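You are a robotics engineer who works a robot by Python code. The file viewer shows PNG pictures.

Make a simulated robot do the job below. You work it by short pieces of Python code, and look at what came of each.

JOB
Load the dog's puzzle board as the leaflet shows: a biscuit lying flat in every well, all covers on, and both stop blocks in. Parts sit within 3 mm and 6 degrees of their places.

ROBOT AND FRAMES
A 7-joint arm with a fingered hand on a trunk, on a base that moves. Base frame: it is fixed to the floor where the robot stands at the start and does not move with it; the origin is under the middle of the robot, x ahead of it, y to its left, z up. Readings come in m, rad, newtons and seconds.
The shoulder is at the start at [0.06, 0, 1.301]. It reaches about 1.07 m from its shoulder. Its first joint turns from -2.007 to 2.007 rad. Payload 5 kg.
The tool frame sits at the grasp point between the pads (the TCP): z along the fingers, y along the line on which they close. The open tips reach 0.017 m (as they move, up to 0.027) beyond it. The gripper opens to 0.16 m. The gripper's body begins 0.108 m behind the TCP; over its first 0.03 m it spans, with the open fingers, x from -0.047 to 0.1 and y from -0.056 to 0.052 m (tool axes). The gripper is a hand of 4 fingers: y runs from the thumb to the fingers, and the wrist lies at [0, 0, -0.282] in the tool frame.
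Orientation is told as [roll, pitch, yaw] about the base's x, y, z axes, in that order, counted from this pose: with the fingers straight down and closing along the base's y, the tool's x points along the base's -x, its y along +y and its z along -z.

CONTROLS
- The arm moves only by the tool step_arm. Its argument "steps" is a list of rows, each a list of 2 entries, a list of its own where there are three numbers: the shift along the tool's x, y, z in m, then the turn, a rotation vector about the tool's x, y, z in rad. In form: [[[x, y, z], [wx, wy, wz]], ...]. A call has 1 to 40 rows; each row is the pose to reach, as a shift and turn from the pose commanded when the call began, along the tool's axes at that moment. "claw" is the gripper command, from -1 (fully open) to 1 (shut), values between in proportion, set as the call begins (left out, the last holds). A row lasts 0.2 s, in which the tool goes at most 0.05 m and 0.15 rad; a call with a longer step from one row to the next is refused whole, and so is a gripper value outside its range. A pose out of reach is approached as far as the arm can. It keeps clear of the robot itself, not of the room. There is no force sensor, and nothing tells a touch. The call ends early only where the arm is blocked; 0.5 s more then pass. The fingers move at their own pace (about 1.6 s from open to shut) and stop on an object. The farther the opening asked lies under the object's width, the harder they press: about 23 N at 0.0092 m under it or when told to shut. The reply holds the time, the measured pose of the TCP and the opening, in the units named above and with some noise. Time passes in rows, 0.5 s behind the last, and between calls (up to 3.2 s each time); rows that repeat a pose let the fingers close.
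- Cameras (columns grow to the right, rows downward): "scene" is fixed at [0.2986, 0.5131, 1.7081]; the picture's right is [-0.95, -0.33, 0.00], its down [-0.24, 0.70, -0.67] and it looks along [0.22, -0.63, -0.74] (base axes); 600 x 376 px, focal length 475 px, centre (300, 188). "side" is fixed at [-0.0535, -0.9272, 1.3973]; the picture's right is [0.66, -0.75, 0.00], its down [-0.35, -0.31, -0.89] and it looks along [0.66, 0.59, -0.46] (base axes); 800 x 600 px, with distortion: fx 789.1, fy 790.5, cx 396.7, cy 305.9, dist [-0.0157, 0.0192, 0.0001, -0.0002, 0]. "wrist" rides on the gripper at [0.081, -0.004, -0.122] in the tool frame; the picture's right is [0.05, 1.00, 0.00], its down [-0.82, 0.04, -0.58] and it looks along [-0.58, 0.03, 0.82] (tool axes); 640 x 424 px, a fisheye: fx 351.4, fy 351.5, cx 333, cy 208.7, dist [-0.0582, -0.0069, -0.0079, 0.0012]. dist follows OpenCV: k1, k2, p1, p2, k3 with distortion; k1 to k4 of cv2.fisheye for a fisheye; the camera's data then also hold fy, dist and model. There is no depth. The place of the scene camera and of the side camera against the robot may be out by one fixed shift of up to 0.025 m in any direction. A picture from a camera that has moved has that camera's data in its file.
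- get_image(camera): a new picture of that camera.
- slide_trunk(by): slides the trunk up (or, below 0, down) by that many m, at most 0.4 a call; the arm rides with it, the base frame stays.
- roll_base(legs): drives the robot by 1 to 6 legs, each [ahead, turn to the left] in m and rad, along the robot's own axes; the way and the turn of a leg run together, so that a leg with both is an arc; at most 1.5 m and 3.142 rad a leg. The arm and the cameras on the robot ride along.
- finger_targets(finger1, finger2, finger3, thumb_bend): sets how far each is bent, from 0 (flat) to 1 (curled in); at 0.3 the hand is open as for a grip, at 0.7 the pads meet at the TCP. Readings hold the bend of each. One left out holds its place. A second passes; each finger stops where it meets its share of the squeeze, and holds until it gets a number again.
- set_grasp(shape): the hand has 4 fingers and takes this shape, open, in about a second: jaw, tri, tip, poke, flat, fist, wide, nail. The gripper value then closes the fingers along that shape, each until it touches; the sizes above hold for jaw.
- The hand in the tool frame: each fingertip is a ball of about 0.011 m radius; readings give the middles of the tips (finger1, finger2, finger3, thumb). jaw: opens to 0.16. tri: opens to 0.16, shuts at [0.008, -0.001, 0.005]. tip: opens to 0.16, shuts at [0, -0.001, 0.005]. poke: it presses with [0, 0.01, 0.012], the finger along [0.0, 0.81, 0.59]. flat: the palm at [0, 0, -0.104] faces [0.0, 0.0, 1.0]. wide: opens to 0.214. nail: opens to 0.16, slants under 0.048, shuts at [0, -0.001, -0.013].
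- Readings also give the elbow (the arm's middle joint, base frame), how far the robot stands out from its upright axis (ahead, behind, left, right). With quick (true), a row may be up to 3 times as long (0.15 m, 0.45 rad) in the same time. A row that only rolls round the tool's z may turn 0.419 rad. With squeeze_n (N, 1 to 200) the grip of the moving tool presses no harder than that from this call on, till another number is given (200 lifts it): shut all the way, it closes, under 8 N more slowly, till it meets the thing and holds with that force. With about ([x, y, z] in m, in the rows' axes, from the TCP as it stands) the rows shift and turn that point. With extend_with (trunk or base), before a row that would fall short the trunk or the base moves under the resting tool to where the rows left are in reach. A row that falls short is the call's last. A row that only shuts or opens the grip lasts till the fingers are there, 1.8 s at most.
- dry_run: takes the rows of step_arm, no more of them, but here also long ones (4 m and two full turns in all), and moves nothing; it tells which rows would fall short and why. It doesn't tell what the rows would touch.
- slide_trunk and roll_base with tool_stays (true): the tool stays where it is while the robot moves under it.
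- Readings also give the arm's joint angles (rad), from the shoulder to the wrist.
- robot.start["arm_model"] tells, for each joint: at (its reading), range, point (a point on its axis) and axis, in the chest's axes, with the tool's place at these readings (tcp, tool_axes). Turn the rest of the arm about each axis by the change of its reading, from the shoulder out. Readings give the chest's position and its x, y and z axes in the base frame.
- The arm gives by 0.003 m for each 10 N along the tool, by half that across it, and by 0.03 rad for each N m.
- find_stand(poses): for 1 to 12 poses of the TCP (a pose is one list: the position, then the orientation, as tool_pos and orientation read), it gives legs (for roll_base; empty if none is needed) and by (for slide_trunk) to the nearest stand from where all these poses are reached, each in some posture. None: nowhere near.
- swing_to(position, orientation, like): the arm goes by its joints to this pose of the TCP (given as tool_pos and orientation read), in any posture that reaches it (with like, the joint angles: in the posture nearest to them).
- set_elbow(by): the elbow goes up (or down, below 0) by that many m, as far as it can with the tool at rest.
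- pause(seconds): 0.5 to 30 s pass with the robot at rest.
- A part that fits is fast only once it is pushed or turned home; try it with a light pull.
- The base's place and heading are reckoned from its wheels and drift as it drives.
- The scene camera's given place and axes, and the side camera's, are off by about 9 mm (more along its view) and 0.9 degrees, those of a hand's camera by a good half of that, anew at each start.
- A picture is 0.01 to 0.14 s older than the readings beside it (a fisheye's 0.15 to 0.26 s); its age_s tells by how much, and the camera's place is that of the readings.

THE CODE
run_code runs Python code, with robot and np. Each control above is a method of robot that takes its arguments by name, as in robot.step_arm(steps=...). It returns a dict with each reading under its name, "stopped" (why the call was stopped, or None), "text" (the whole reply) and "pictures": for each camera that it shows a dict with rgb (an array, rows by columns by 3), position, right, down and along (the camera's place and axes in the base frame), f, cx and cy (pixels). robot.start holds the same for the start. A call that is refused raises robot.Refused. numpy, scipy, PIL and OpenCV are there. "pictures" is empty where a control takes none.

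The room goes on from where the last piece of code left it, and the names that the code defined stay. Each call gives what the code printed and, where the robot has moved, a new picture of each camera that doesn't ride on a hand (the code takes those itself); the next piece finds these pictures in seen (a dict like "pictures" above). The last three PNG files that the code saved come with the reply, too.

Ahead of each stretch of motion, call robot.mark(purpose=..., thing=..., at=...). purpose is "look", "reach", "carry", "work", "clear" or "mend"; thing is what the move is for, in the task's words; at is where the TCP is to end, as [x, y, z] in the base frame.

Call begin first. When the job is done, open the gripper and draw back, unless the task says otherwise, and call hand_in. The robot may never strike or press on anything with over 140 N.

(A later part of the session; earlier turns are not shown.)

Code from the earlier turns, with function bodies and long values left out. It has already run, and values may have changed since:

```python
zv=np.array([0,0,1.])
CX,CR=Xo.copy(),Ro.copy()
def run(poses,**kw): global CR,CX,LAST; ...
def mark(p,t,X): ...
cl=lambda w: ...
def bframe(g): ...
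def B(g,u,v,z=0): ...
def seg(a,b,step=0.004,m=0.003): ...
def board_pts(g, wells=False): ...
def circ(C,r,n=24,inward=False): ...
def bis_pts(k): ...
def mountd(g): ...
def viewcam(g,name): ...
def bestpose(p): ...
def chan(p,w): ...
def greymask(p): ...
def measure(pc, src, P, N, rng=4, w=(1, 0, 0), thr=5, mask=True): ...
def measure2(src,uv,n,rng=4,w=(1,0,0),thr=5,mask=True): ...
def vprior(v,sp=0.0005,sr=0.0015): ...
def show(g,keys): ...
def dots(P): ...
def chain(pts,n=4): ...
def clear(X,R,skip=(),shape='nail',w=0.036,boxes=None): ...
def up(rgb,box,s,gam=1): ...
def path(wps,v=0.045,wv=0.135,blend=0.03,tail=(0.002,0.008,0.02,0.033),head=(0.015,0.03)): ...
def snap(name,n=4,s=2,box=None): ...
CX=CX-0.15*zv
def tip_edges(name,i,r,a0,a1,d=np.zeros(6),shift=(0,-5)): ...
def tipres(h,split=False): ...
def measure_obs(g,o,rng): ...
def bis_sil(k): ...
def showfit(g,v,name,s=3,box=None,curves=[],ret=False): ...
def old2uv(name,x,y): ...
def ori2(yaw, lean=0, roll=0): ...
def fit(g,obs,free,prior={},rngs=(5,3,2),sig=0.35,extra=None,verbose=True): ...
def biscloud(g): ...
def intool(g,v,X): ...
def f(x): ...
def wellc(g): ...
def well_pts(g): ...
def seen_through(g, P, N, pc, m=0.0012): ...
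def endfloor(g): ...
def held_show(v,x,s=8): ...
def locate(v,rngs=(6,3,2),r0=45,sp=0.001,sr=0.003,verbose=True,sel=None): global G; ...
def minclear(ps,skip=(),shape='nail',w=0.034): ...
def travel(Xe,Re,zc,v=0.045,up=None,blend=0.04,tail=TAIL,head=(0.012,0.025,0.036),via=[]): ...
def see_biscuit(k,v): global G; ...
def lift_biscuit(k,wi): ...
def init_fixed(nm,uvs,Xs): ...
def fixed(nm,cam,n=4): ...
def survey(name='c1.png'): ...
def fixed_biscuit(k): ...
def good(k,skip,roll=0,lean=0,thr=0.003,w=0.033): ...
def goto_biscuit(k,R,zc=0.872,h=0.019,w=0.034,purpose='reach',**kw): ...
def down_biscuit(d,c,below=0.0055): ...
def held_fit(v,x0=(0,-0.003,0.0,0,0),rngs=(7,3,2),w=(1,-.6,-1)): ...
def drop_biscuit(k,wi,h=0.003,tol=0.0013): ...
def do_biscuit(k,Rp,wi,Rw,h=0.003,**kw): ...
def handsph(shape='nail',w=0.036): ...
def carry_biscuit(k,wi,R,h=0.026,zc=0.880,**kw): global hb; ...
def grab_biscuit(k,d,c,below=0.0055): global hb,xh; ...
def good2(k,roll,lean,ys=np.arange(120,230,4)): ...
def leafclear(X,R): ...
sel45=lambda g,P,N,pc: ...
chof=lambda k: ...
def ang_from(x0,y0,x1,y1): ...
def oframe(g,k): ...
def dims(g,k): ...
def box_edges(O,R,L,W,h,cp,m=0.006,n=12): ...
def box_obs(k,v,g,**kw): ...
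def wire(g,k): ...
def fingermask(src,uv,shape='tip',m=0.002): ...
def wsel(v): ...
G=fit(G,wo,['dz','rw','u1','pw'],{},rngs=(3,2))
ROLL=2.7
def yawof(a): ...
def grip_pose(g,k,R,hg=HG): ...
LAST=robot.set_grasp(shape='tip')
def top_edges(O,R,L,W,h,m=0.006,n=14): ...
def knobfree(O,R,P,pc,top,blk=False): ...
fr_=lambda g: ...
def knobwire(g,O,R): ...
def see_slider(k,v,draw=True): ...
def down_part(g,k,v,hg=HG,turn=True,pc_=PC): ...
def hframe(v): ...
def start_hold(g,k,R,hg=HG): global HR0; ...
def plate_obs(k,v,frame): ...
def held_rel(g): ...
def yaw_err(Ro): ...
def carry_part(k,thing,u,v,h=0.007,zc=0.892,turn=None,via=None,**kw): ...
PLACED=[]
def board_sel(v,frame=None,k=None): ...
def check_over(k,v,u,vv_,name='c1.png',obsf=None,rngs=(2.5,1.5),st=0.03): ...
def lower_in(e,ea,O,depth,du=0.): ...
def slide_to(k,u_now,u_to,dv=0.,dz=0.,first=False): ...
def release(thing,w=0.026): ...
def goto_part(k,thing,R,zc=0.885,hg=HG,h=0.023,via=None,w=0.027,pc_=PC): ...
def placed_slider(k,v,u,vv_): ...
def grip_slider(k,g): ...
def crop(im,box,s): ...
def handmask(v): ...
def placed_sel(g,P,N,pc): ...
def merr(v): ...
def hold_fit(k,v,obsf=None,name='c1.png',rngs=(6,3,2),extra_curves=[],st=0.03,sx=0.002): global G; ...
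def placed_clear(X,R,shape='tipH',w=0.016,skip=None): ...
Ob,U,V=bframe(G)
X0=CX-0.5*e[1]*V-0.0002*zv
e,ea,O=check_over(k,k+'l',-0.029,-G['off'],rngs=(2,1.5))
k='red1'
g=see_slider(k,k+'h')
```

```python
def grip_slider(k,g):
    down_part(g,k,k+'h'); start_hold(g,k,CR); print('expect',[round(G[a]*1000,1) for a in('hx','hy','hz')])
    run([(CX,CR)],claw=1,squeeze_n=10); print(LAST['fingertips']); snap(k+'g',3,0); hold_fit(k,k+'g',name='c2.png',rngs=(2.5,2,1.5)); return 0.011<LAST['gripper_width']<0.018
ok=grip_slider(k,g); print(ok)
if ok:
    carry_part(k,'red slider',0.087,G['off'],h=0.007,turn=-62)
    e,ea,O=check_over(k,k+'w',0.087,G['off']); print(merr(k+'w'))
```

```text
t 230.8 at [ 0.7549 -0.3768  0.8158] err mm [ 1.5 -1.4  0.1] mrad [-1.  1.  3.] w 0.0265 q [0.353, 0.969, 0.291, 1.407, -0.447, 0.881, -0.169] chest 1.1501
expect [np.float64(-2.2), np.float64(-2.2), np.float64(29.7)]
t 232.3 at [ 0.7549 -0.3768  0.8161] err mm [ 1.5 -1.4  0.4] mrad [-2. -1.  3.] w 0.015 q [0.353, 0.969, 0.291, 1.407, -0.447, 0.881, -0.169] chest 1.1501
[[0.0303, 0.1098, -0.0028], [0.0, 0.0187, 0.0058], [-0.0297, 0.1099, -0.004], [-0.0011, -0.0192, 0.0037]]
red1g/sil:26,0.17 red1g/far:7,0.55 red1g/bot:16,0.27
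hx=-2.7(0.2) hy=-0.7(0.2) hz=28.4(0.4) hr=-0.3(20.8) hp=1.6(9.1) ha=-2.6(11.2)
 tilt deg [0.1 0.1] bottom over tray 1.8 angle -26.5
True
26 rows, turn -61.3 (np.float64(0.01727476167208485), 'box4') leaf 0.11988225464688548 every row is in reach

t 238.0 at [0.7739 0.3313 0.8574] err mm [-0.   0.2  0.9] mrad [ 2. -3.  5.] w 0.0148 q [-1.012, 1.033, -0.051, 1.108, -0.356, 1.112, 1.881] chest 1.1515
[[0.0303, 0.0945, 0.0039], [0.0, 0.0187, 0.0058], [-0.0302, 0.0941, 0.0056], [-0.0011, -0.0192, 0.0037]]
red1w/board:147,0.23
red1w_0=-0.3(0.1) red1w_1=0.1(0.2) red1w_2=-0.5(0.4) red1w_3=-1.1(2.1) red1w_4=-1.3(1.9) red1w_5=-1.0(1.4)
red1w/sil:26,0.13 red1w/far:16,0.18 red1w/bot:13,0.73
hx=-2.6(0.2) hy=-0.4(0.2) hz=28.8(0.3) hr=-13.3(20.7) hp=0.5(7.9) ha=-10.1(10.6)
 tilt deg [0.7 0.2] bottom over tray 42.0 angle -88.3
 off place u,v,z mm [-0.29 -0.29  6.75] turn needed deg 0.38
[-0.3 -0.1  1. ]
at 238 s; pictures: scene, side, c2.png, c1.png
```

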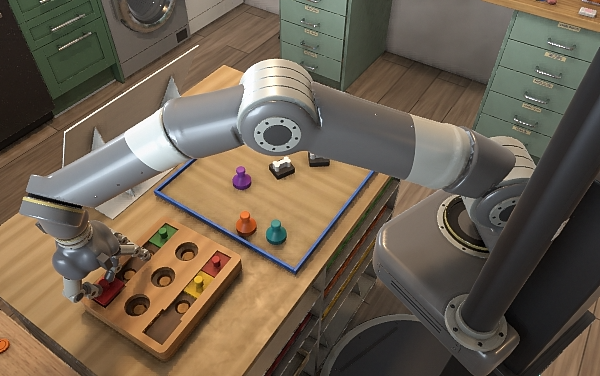

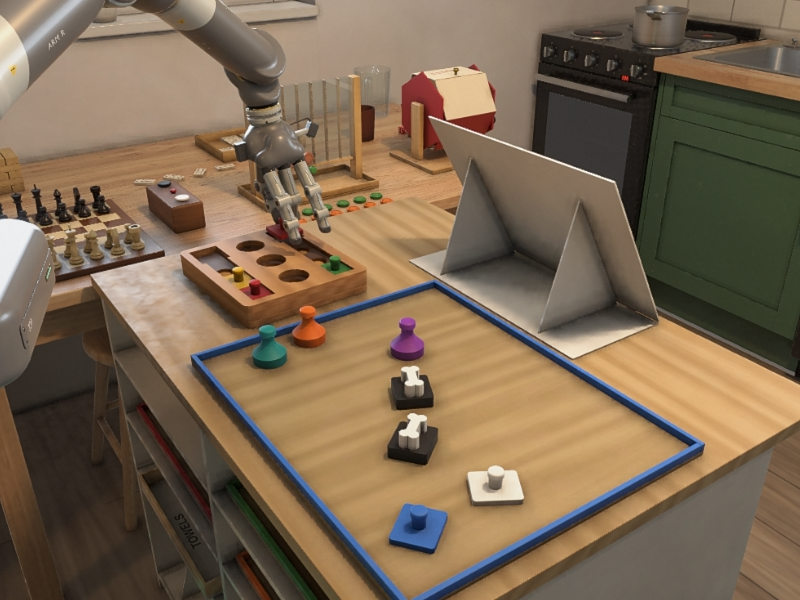

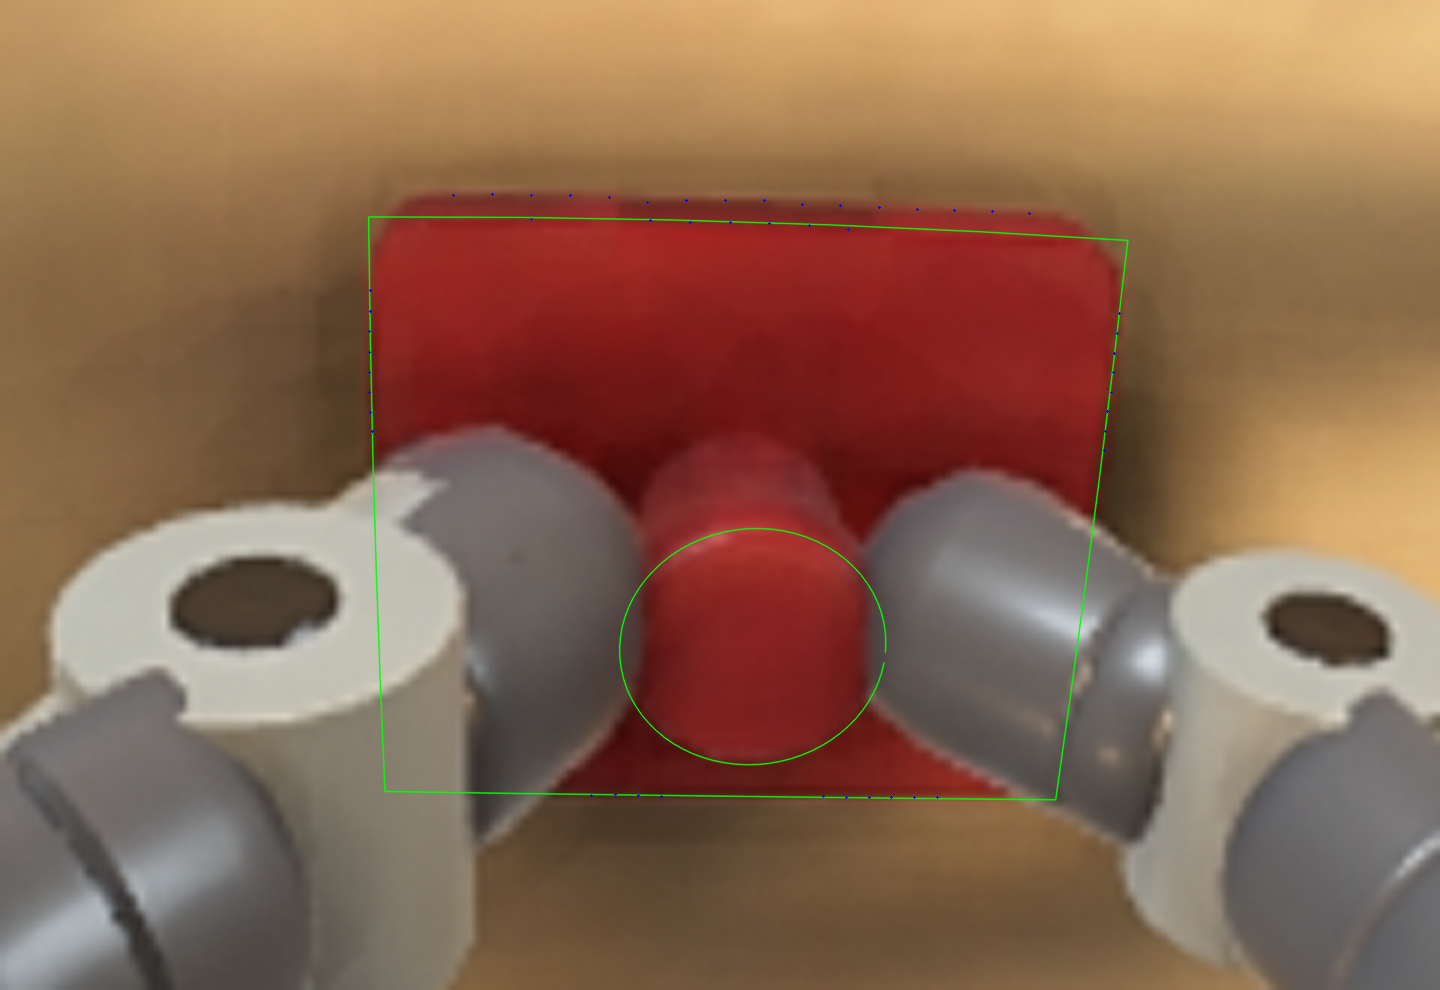

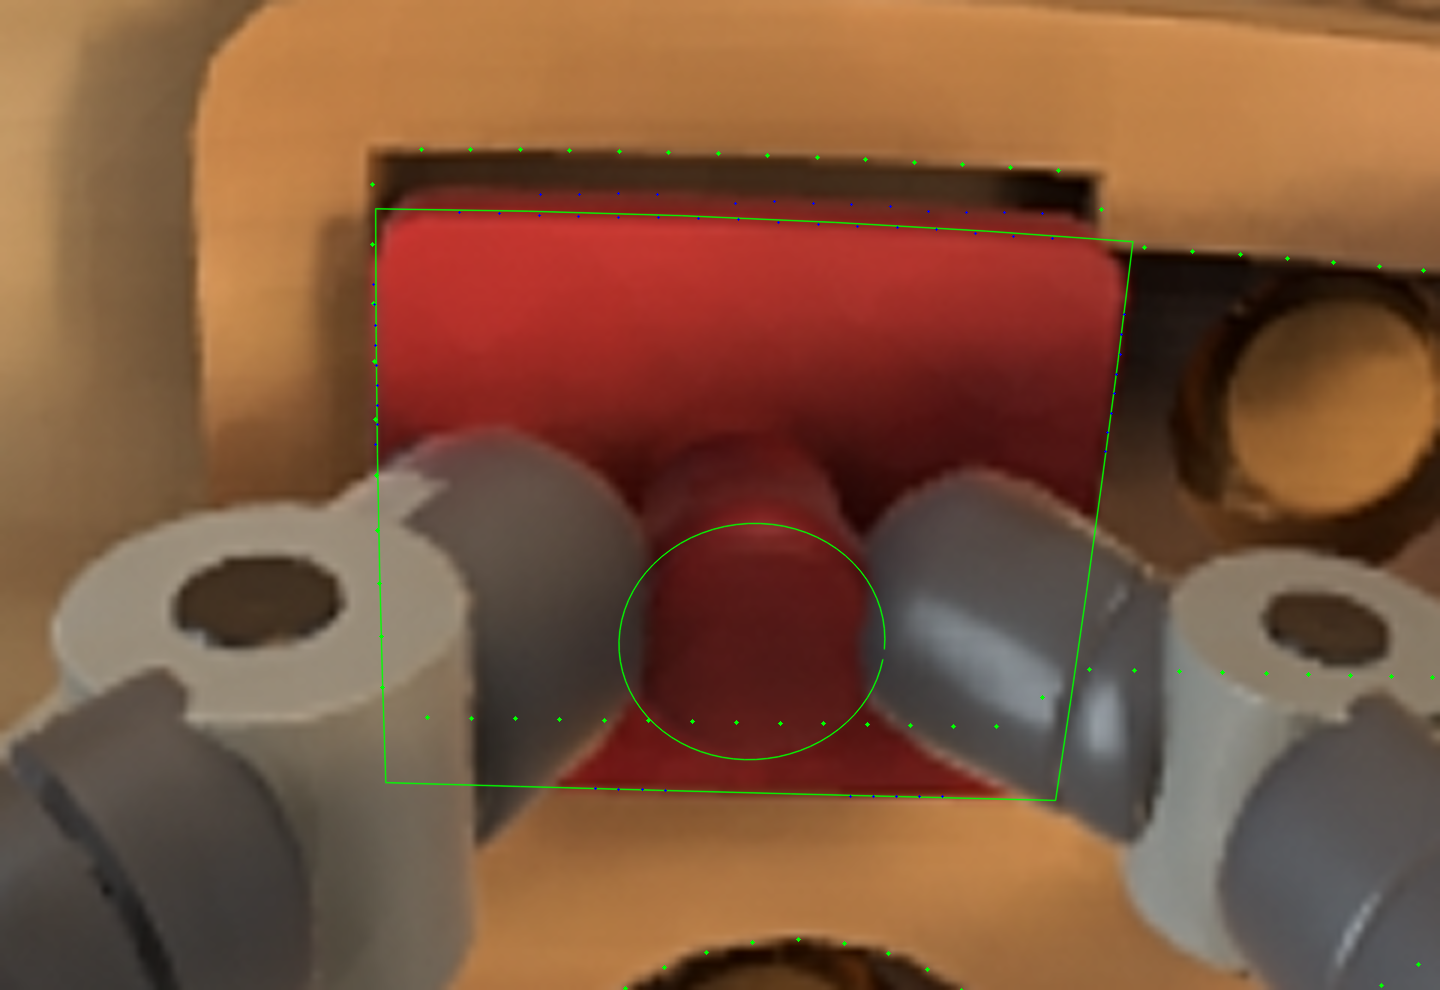

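```python
def insert_slider(k,thing,vv_,u_to,zc_,e,ea,O):
    lower_in(e,ea,O,CX[2]-zc_-e[2],du=0.0002)
    e,ea,O=check_over(k,k+'i',0.087,vv_,name='c2.png',rngs=(2,1.5)); m=merr(k+'i'); print(m)
    if not(m[2]<2.2 and e[2]<-0.0088 and abs(e[1])<0.0016): print('HOLD'); return None
    Ob,U,V=bframe(G); mark('work',thing,CX-(0.087-u_to)*U); u0=0.087+e[0]
    X0=CX-0.0002*zv
    run([(X0-s*U,CR) for s in(0.001,0.005,0.010,0.012)])
    e,ea,O=check_over(k,k+'k',u0-0.012,vv_,name=None,rngs=(2,1.5)); m=merr(k+'k'); print(m)
    if not(e[0]<0.003 and m[2]<2.2): print('HOLD2'); return None
    slide_to(k,u0-0.012+0.0008,u_to,dv=-float(np.clip(e[1],-0.001,0.001))*0.7,dz=0.0005)
    r=check_over(k,k+'l',u_to,vv_,rngs=(2,1.5)); print(merr(k+'l')); return r
r=insert_slider(k,'red slider',G['off'],-0.029,0.8372,e,ea,O)
```

```text
t 239.4 at [0.7742 0.3313 0.8382] err mm [-0.  -0.2  1. ] mrad [ 2. -5. -2.] w 0.0149 q [-1.014, 1.065, -0.052, 1.098, -0.347, 1.087, 1.894] chest 1.1516
red1i/board:129,0.20
red1i_0=-0.4(0.2) red1i_1=0.3(0.2) red1i_2=0.1(0.4) red1i_3=-1.2(2.1) red1i_4=-0.8(1.8) red1i_5=-2.5(1.6)
red1i/sil:23,0.11
hx=-3.0(0.5) hy=-0.1(0.2) hz=29.2(0.5) hr=-5.5(22.5) hp=-1.2(24.2) ha=-2.1(16.2)
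 tilt deg [0.3 0.1] bottom over tray 23.2 angle -87.8
 off place u,v,z mm [ -0.03  -0.25 -12.01] turn needed deg -0.14
[ 0.1 -0.2  1.5]
t 240.4 at [0.7747 0.3189 0.8384] err mm [-0.  -0.7  1.4] mrad [ 2. -5. -2.] w 0.0148 q [-1.0, 1.045, -0.051, 1.138, -0.34, 1.061, 1.888] chest 1.1515
red1k/board:139,0.26
red1k_0=0.1(0.2) red1k_1=1.8(0.2) red1k_2=-0.7(0.3) red1k_3=-0.1(1.9) red1k_4=-1.2(1.7) red1k_5=-2.5(1.3)
red1k/sil:24,0.12
hx=-2.7(0.5) hy=-0.4(0.2) hz=28.3(0.5) hr=-6.4(22.9) hp=3.2(24.6) ha=-9.4(16.9)
 tilt deg [0.2 0.5] bottom over tray 23.4 angle -88.2
 off place u,v,z mm [  2.12   0.5  -11.88] turn needed deg 0.27
[ 0.6 -0.   1.8]
t 242.4 at [0.7786 0.2163 0.8385] err mm [0.4 1.5 1. ] mrad [ 2. -2.  0.] w 0.0148 q [-0.852, 0.918, -0.023, 1.391, -0.323, 0.899, 1.824] chest 1.1516
red1l/board:106,0.16
red1l_0=-0.2(0.2) red1l_1=1.0(0.2) red1l_2=-0.1(0.2) red1l_3=0.3(1.9) red1l_4=-0.8(1.5) red1l_5=-0.6(1.5)
red1l/sil:16,0.15
hx=-1.3(2.1) hy=-0.5(0.2) hz=28.1(0.6) hr=-14.2(26.7) hp=14.0(27.6) ha=-11.8(20.0)
 tilt deg [0.7 0.9] bottom over tray 24.1 angle -88.1
 off place u,v,z mm [  2.01   0.91 -11.14] turn needed deg 0.23
[-0.1  2.2  0.8]
at 242 s; pictures: scene, side, c2.png, c1.png
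```

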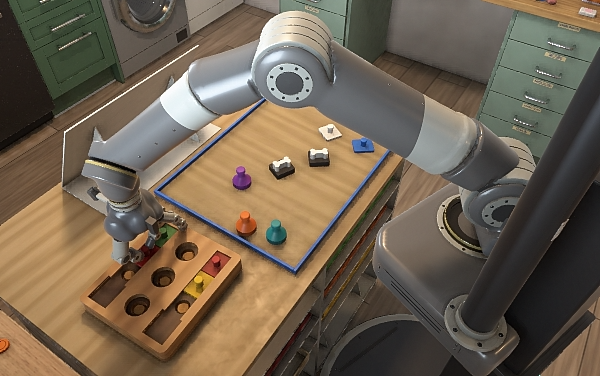

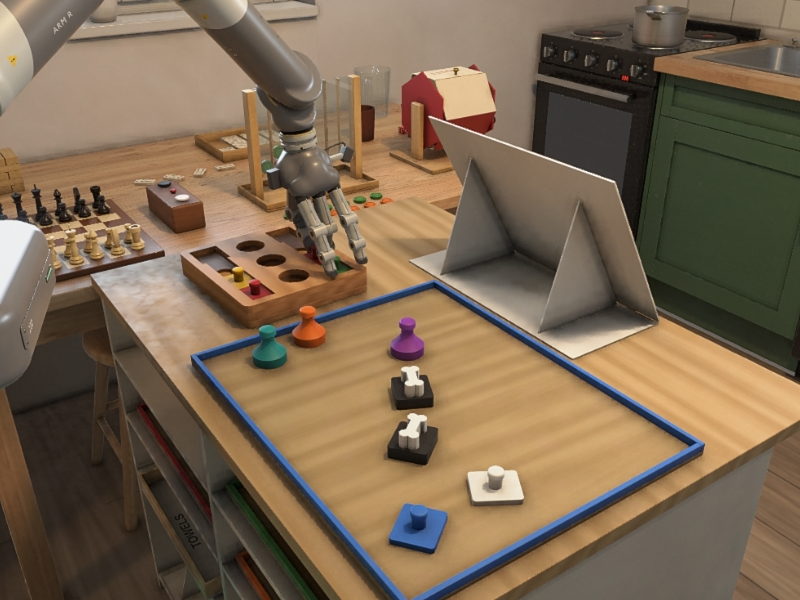

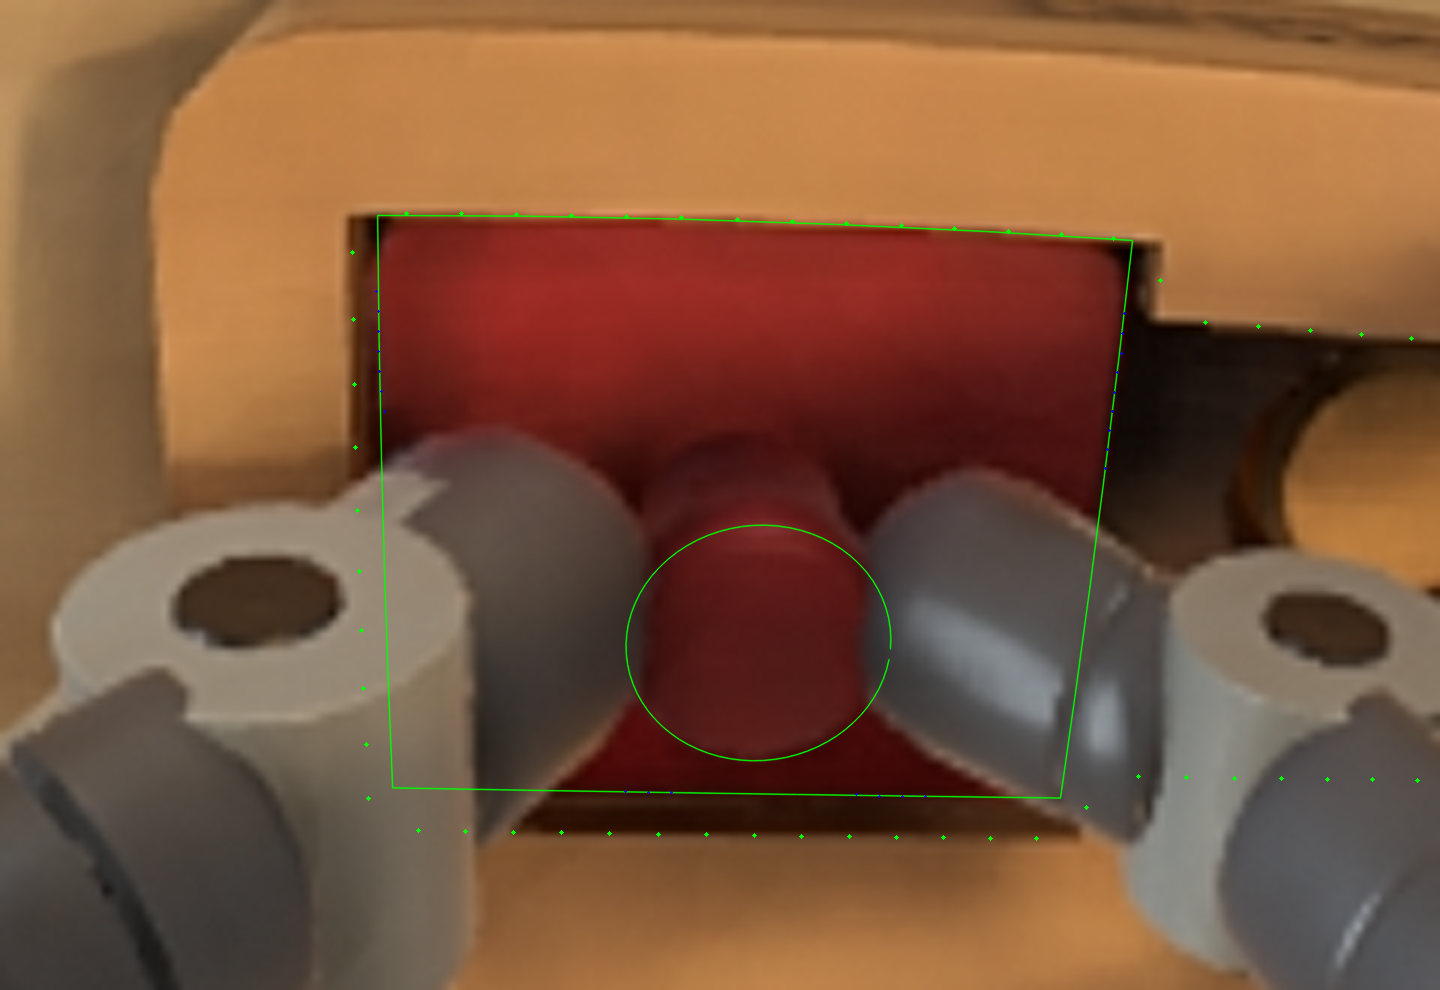

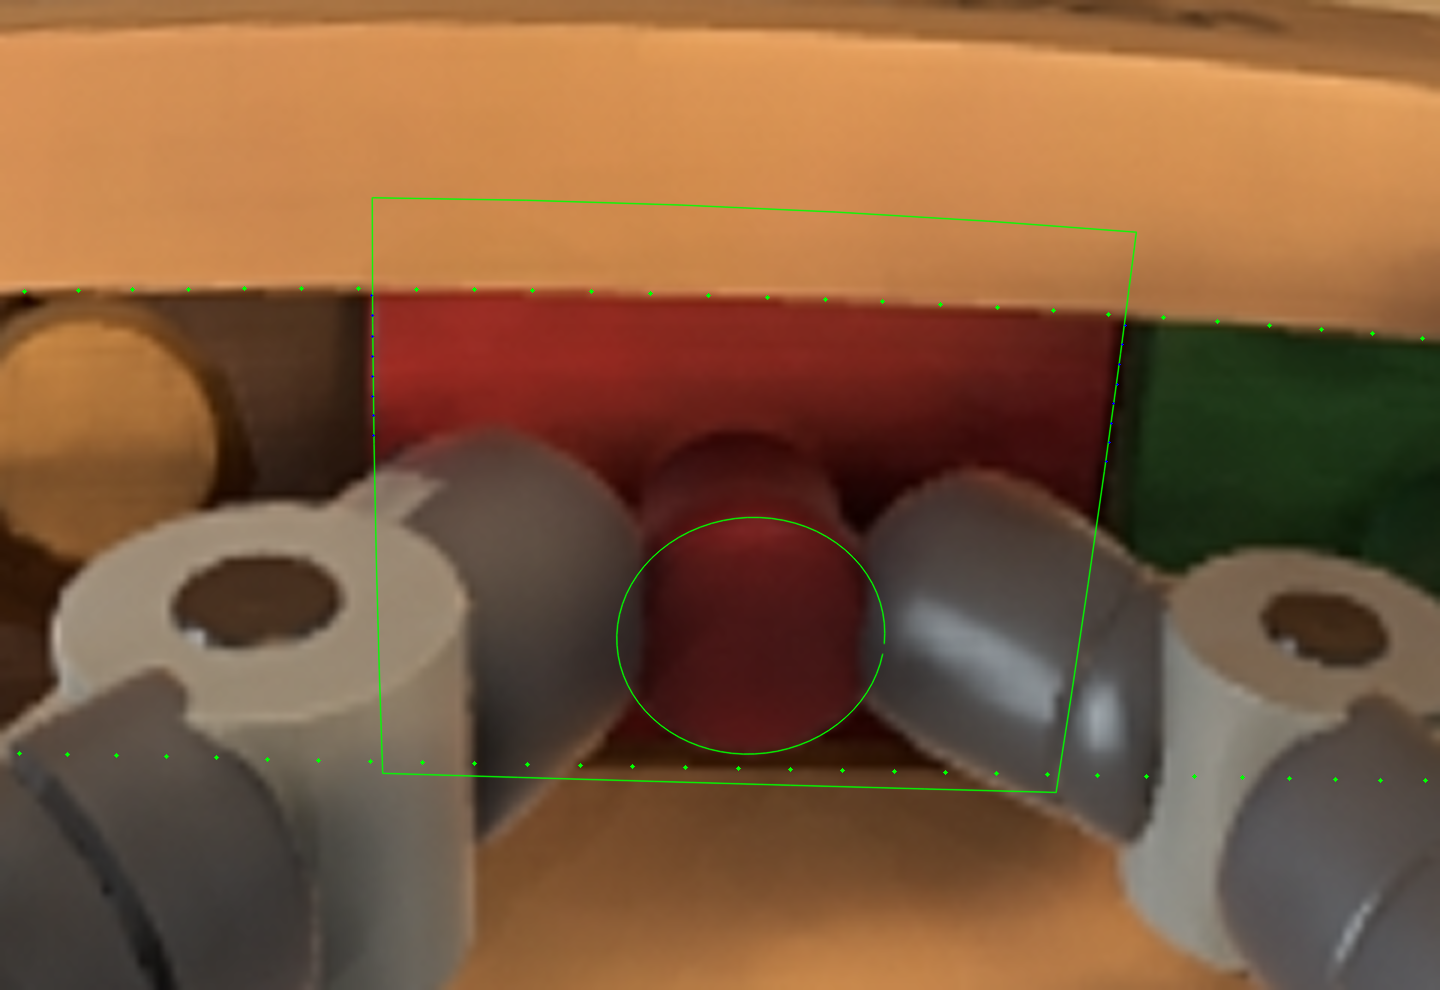

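```python
Ob,U,V=bframe(G); run([(CX-0.0018*U,CR)])
release('red slider'); PLACED.append((-0.029,G['off'],'s')); snap(k+'y',3,0); placed_slider(k,k+'y',-0.029,G['off'])
k='white'
goto_part(k,'white slider',ori2(yawof(G[k+'a'])+180,5,ROLL),zc=0.885,w=0.026)
g=see_slider(k,k+'h')
```

```text
t 243.1 at [0.7781 0.2133 0.8382] err mm [-0.1  0.2  0.7] mrad [ 2. -2.  0.] w 0.0148 q [-0.848, 0.918, -0.023, 1.393, -0.323, 0.899, 1.82] chest 1.1516
t 244.2 at [0.7785 0.2132 0.8367] err mm [ 0.2  0.1 -0.8] mrad [-0. -1. -3.] w 0.0247 q [-0.848, 0.918, -0.023, 1.395, -0.321, 0.897, 1.822] chest 1.1516
[[0.0303, 0.0945, 0.0039], [-0.0007, 0.022, 0.0061], [-0.0302, 0.0941, 0.0056], [0.0004, -0.0242, 0.0038]]
red1 rests at u -30.3 place -29.0
22 rows (np.float64(0.02223908838504277), 'purple') leaf 0.11464972957746583 grip (np.float64(0.022113756544494875), 'box3') (np.float64(0.004433704548765207), 'box3') every row is in reach

t 248.8 at [ 0.6628 -0.4015  0.8399] err mm [0.9 0.7 1.4] mrad [ 1. -4. -1.] w 0.0269 q [0.511, 0.806, 0.309, 1.674, -0.405, 0.764, -0.155] chest 1.1511
whiteh/sil:42,0.25 whiteh/far:16,0.66
white from map mm/mrad [np.float64(-1.2), np.float64(-0.2), np.float64(-6.0)]
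at 249 s; pictures: scene, side, c1.png
```

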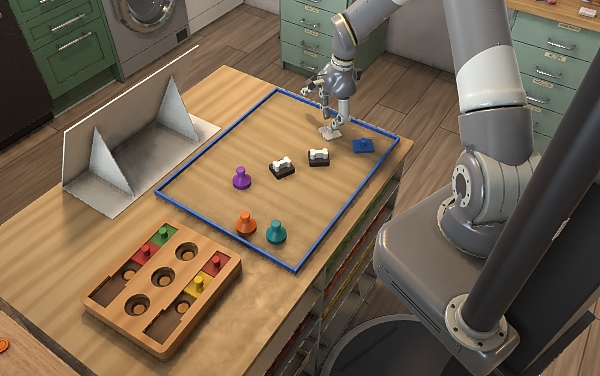

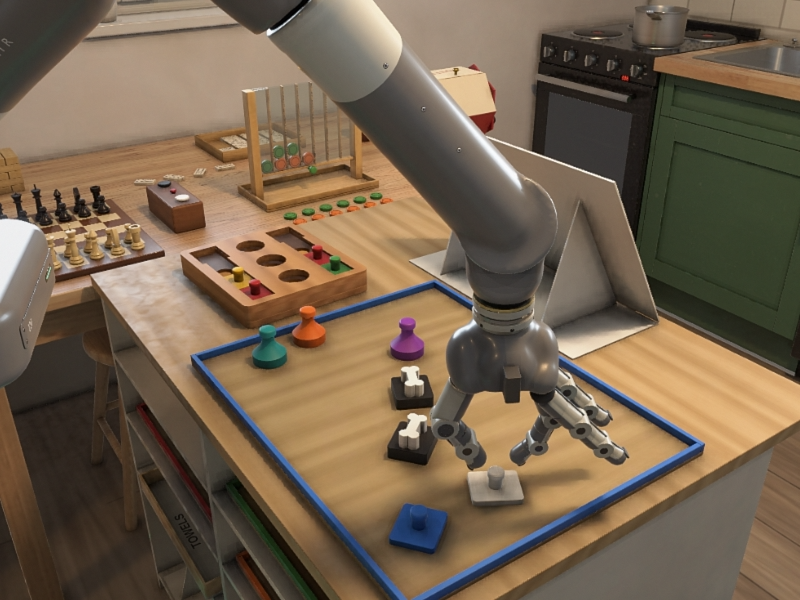

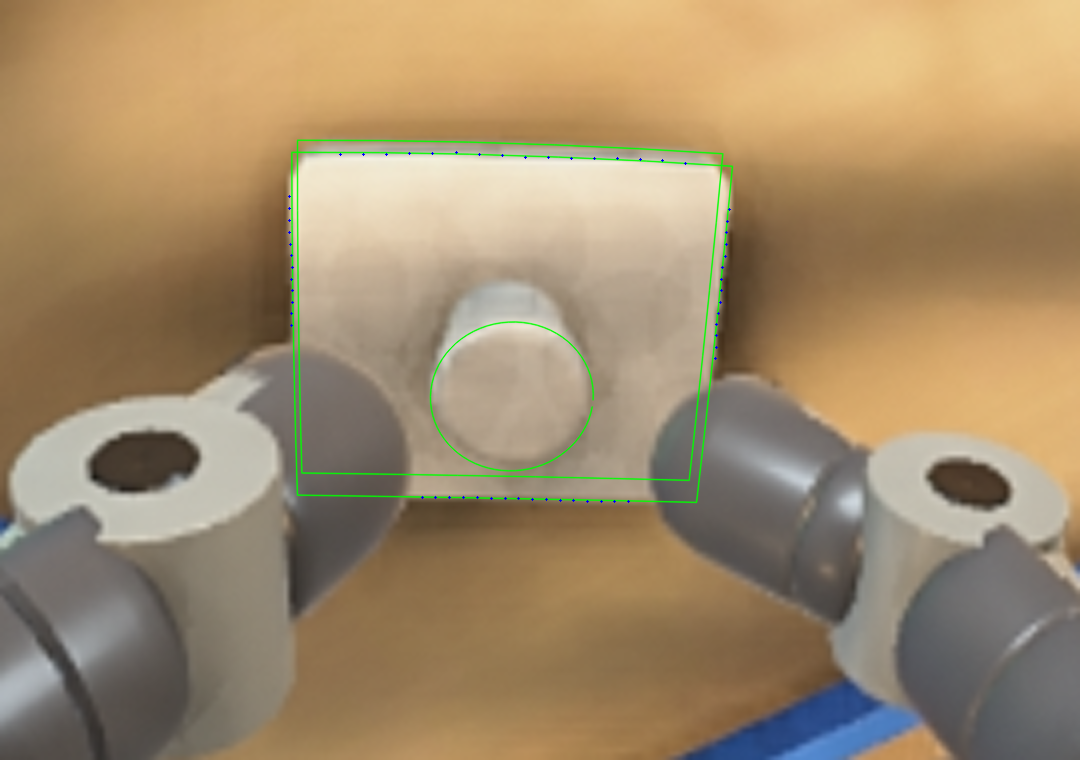

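```python
ok=grip_slider(k,g); print(ok, 'grip z',CX[2])
if ok:
    carry_part(k,'white slider',0.087,G['off'],h=0.007,turn=-57)
    e,ea,O=check_over(k,k+'w',0.087,G['off']); print(merr(k+'w'))
```

```text
t 250.0 at [ 0.6628 -0.4036  0.8148] err mm [ 2.  -1.2  0.3] mrad [ 4. -3. -1.] w 0.0269 q [0.501, 0.852, 0.293, 1.667, -0.4, 0.719, -0.133] chest 1.1511
expect [np.float64(-2.2), np.float64(-2.2), np.float64(29.7)]
t 251.5 at [ 0.6627 -0.4036  0.8147] err mm [ 1.9 -1.1  0.2] mrad [ 4. -3. -1.] w 0.0159 q [0.501, 0.852, 0.293, 1.667, -0.4, 0.719, -0.133] chest 1.1511
[[0.0303, 0.1087, -0.0018], [-0.0001, 0.0172, 0.0056], [-0.0291, 0.1089, -0.0026], [-0.0005, -0.0184, 0.0036]]
whiteg/sil:19,0.23 whiteg/far:11,0.28
hx=-0.7(0.3) hy=-1.1(0.2) hz=27.9(0.5) hr=-8.9(25.0) hp=17.5(26.5) ha=2.2(11.2)
 tilt deg [0.5 1.1] bottom over tray 0.9 angle -31.4
True grip z 0.8144975459778626
27 rows, turn -56.5 (np.float64(0.016613777084157778), 'box4') leaf 0.13963803399823568 every row is in reach

t 257.3 at [0.772  0.3303 0.8551] err mm [ 0.1 -0.3 -0.7] mrad [-3. -4.  5.] w 0.0156 q [-1.002, 1.033, -0.026, 1.112, -0.386, 1.114, 1.904] chest 1.1512
[[0.0297, 0.0951, 0.0044], [-0.0001, 0.0172, 0.0056], [-0.0298, 0.0952, 0.0047], [-0.0005, -0.0184, 0.0036]]
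whitew/board:127,0.24
whitew_0=0.1(0.1) whitew_1=-0.6(0.2) whitew_2=0.1(0.4) whitew_3=-0.7(2.2) whitew_4=0.4(1.9) whitew_5=-0.2(1.5)
whitew/sil:19,0.20 whitew/far:16,0.28
hx=-0.3(0.3) hy=-0.9(0.2) hz=27.9(0.5) hr=-14.0(25.0) hp=18.9(26.6) ha=-1.7(10.9)
 tilt deg [0.9 1.2] bottom over tray 42.3 angle -88.0
 off place u,v,z mm [-0.76  0.4   7.03] turn needed deg 0.06
[-0.4 -0.  -0.1]
at 257 s; pictures: scene, side, c2.png, c1.png
```

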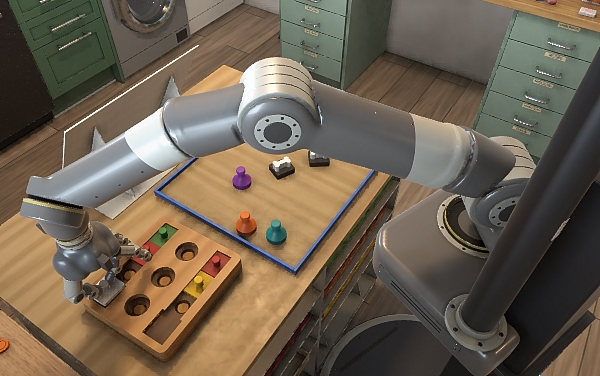

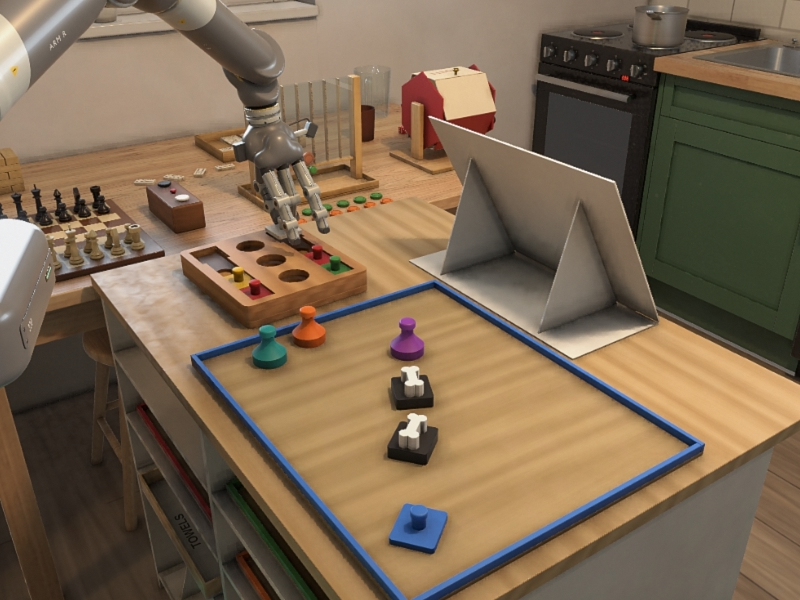

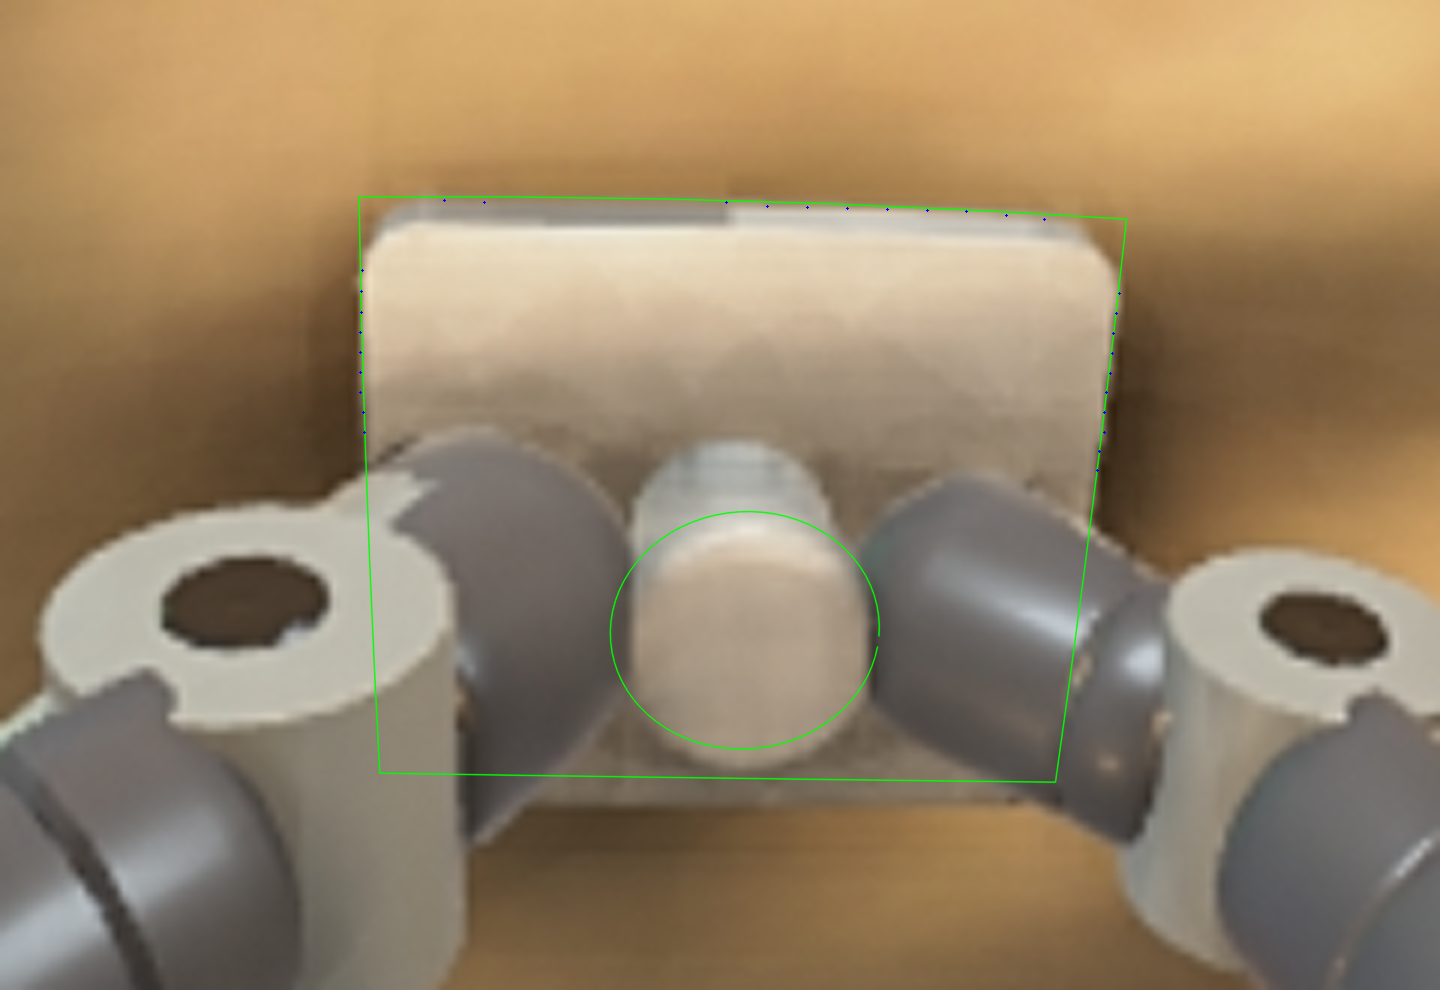

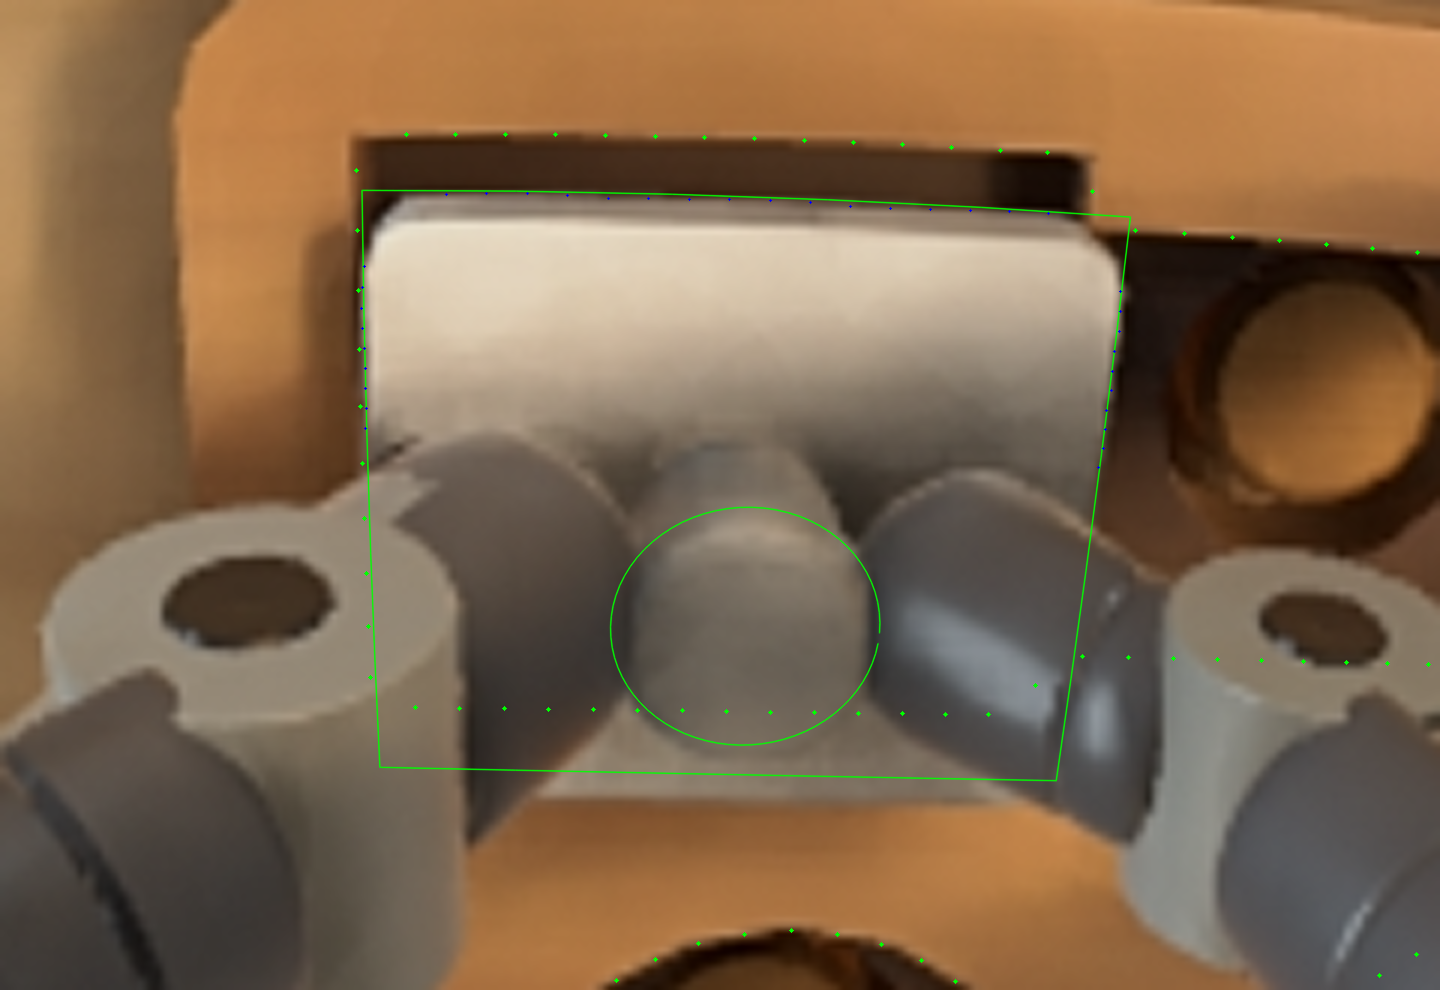

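```python
G.update(hx=-0.0029,hp=0.,hr=-0.005)
e,ea,O=check_over(k,k+'w',0.087,G['off'],rngs=(1.7,1.5,1.5))
```

```text
whitew/board:129,0.24
whitew_0=0.1(0.1) whitew_1=-0.6(0.2) whitew_2=0.1(0.4) whitew_3=-0.7(2.2) whitew_4=0.4(1.9) whitew_5=-0.2(1.5)
whitew/sil:24,0.20 whitew/far:16,0.25 whitew/bot:16,0.26
hx=-2.4(0.2) hy=-0.9(0.2) hz=27.4(0.4) hr=-16.4(22.3) hp=-2.1(8.4) ha=-1.6(10.3)
 tilt deg [1. 0.] bottom over tray 42.6 angle -88.0
 off place u,v,z mm [-0.75 -1.77  7.33] turn needed deg 0.12
at 257 s; pictures: c1.png
```

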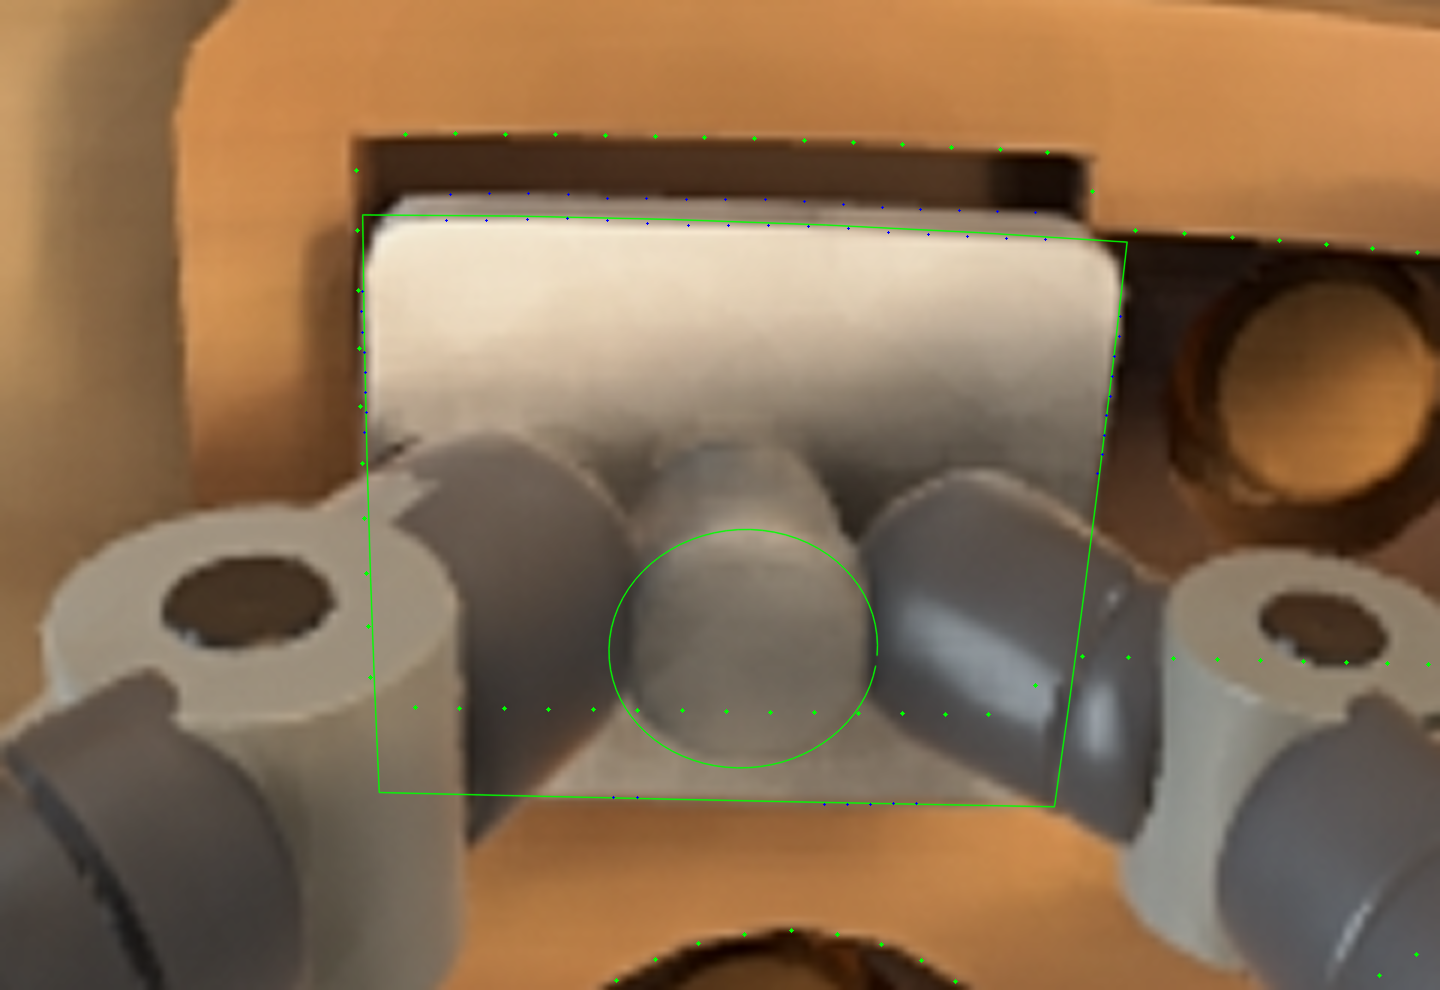

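```python
r=insert_slider(k,'white slider',G['off'],0.0280,0.8366,e,ea,O)
```

```text
t 258.7 at [0.7759 0.3308 0.8414] err mm [ 2.2 -0.7  4.8] mrad [ 2. -7.  2.] w 0.0159 q [-0.998, 1.059, -0.026, 1.1, -0.375, 1.087, 1.909] chest 1.1513
whitei/board:117,0.23
whitei_0=0.2(0.2) whitei_1=-0.0(0.2) whitei_2=0.6(0.4) whitei_3=0.1(2.2) whitei_4=-0.9(1.9) whitei_5=1.0(1.8)
whitei/sil:18,0.44
hx=-2.3(2.1) hy=-1.3(0.3) hz=29.4(0.6) hr=-1.0(26.7) hp=-10.2(28.1) ha=-20.6(25.5)
 tilt deg [-0.1 -0.3] bottom over tray 25.3 angle -89.0
 off place u,v,z mm [ 0.7   1.89 -9.95] turn needed deg 1.08
[ 2.1 -0.6  4.9]
HOLD
at 259 s; pictures: scene, side, c2.png
```

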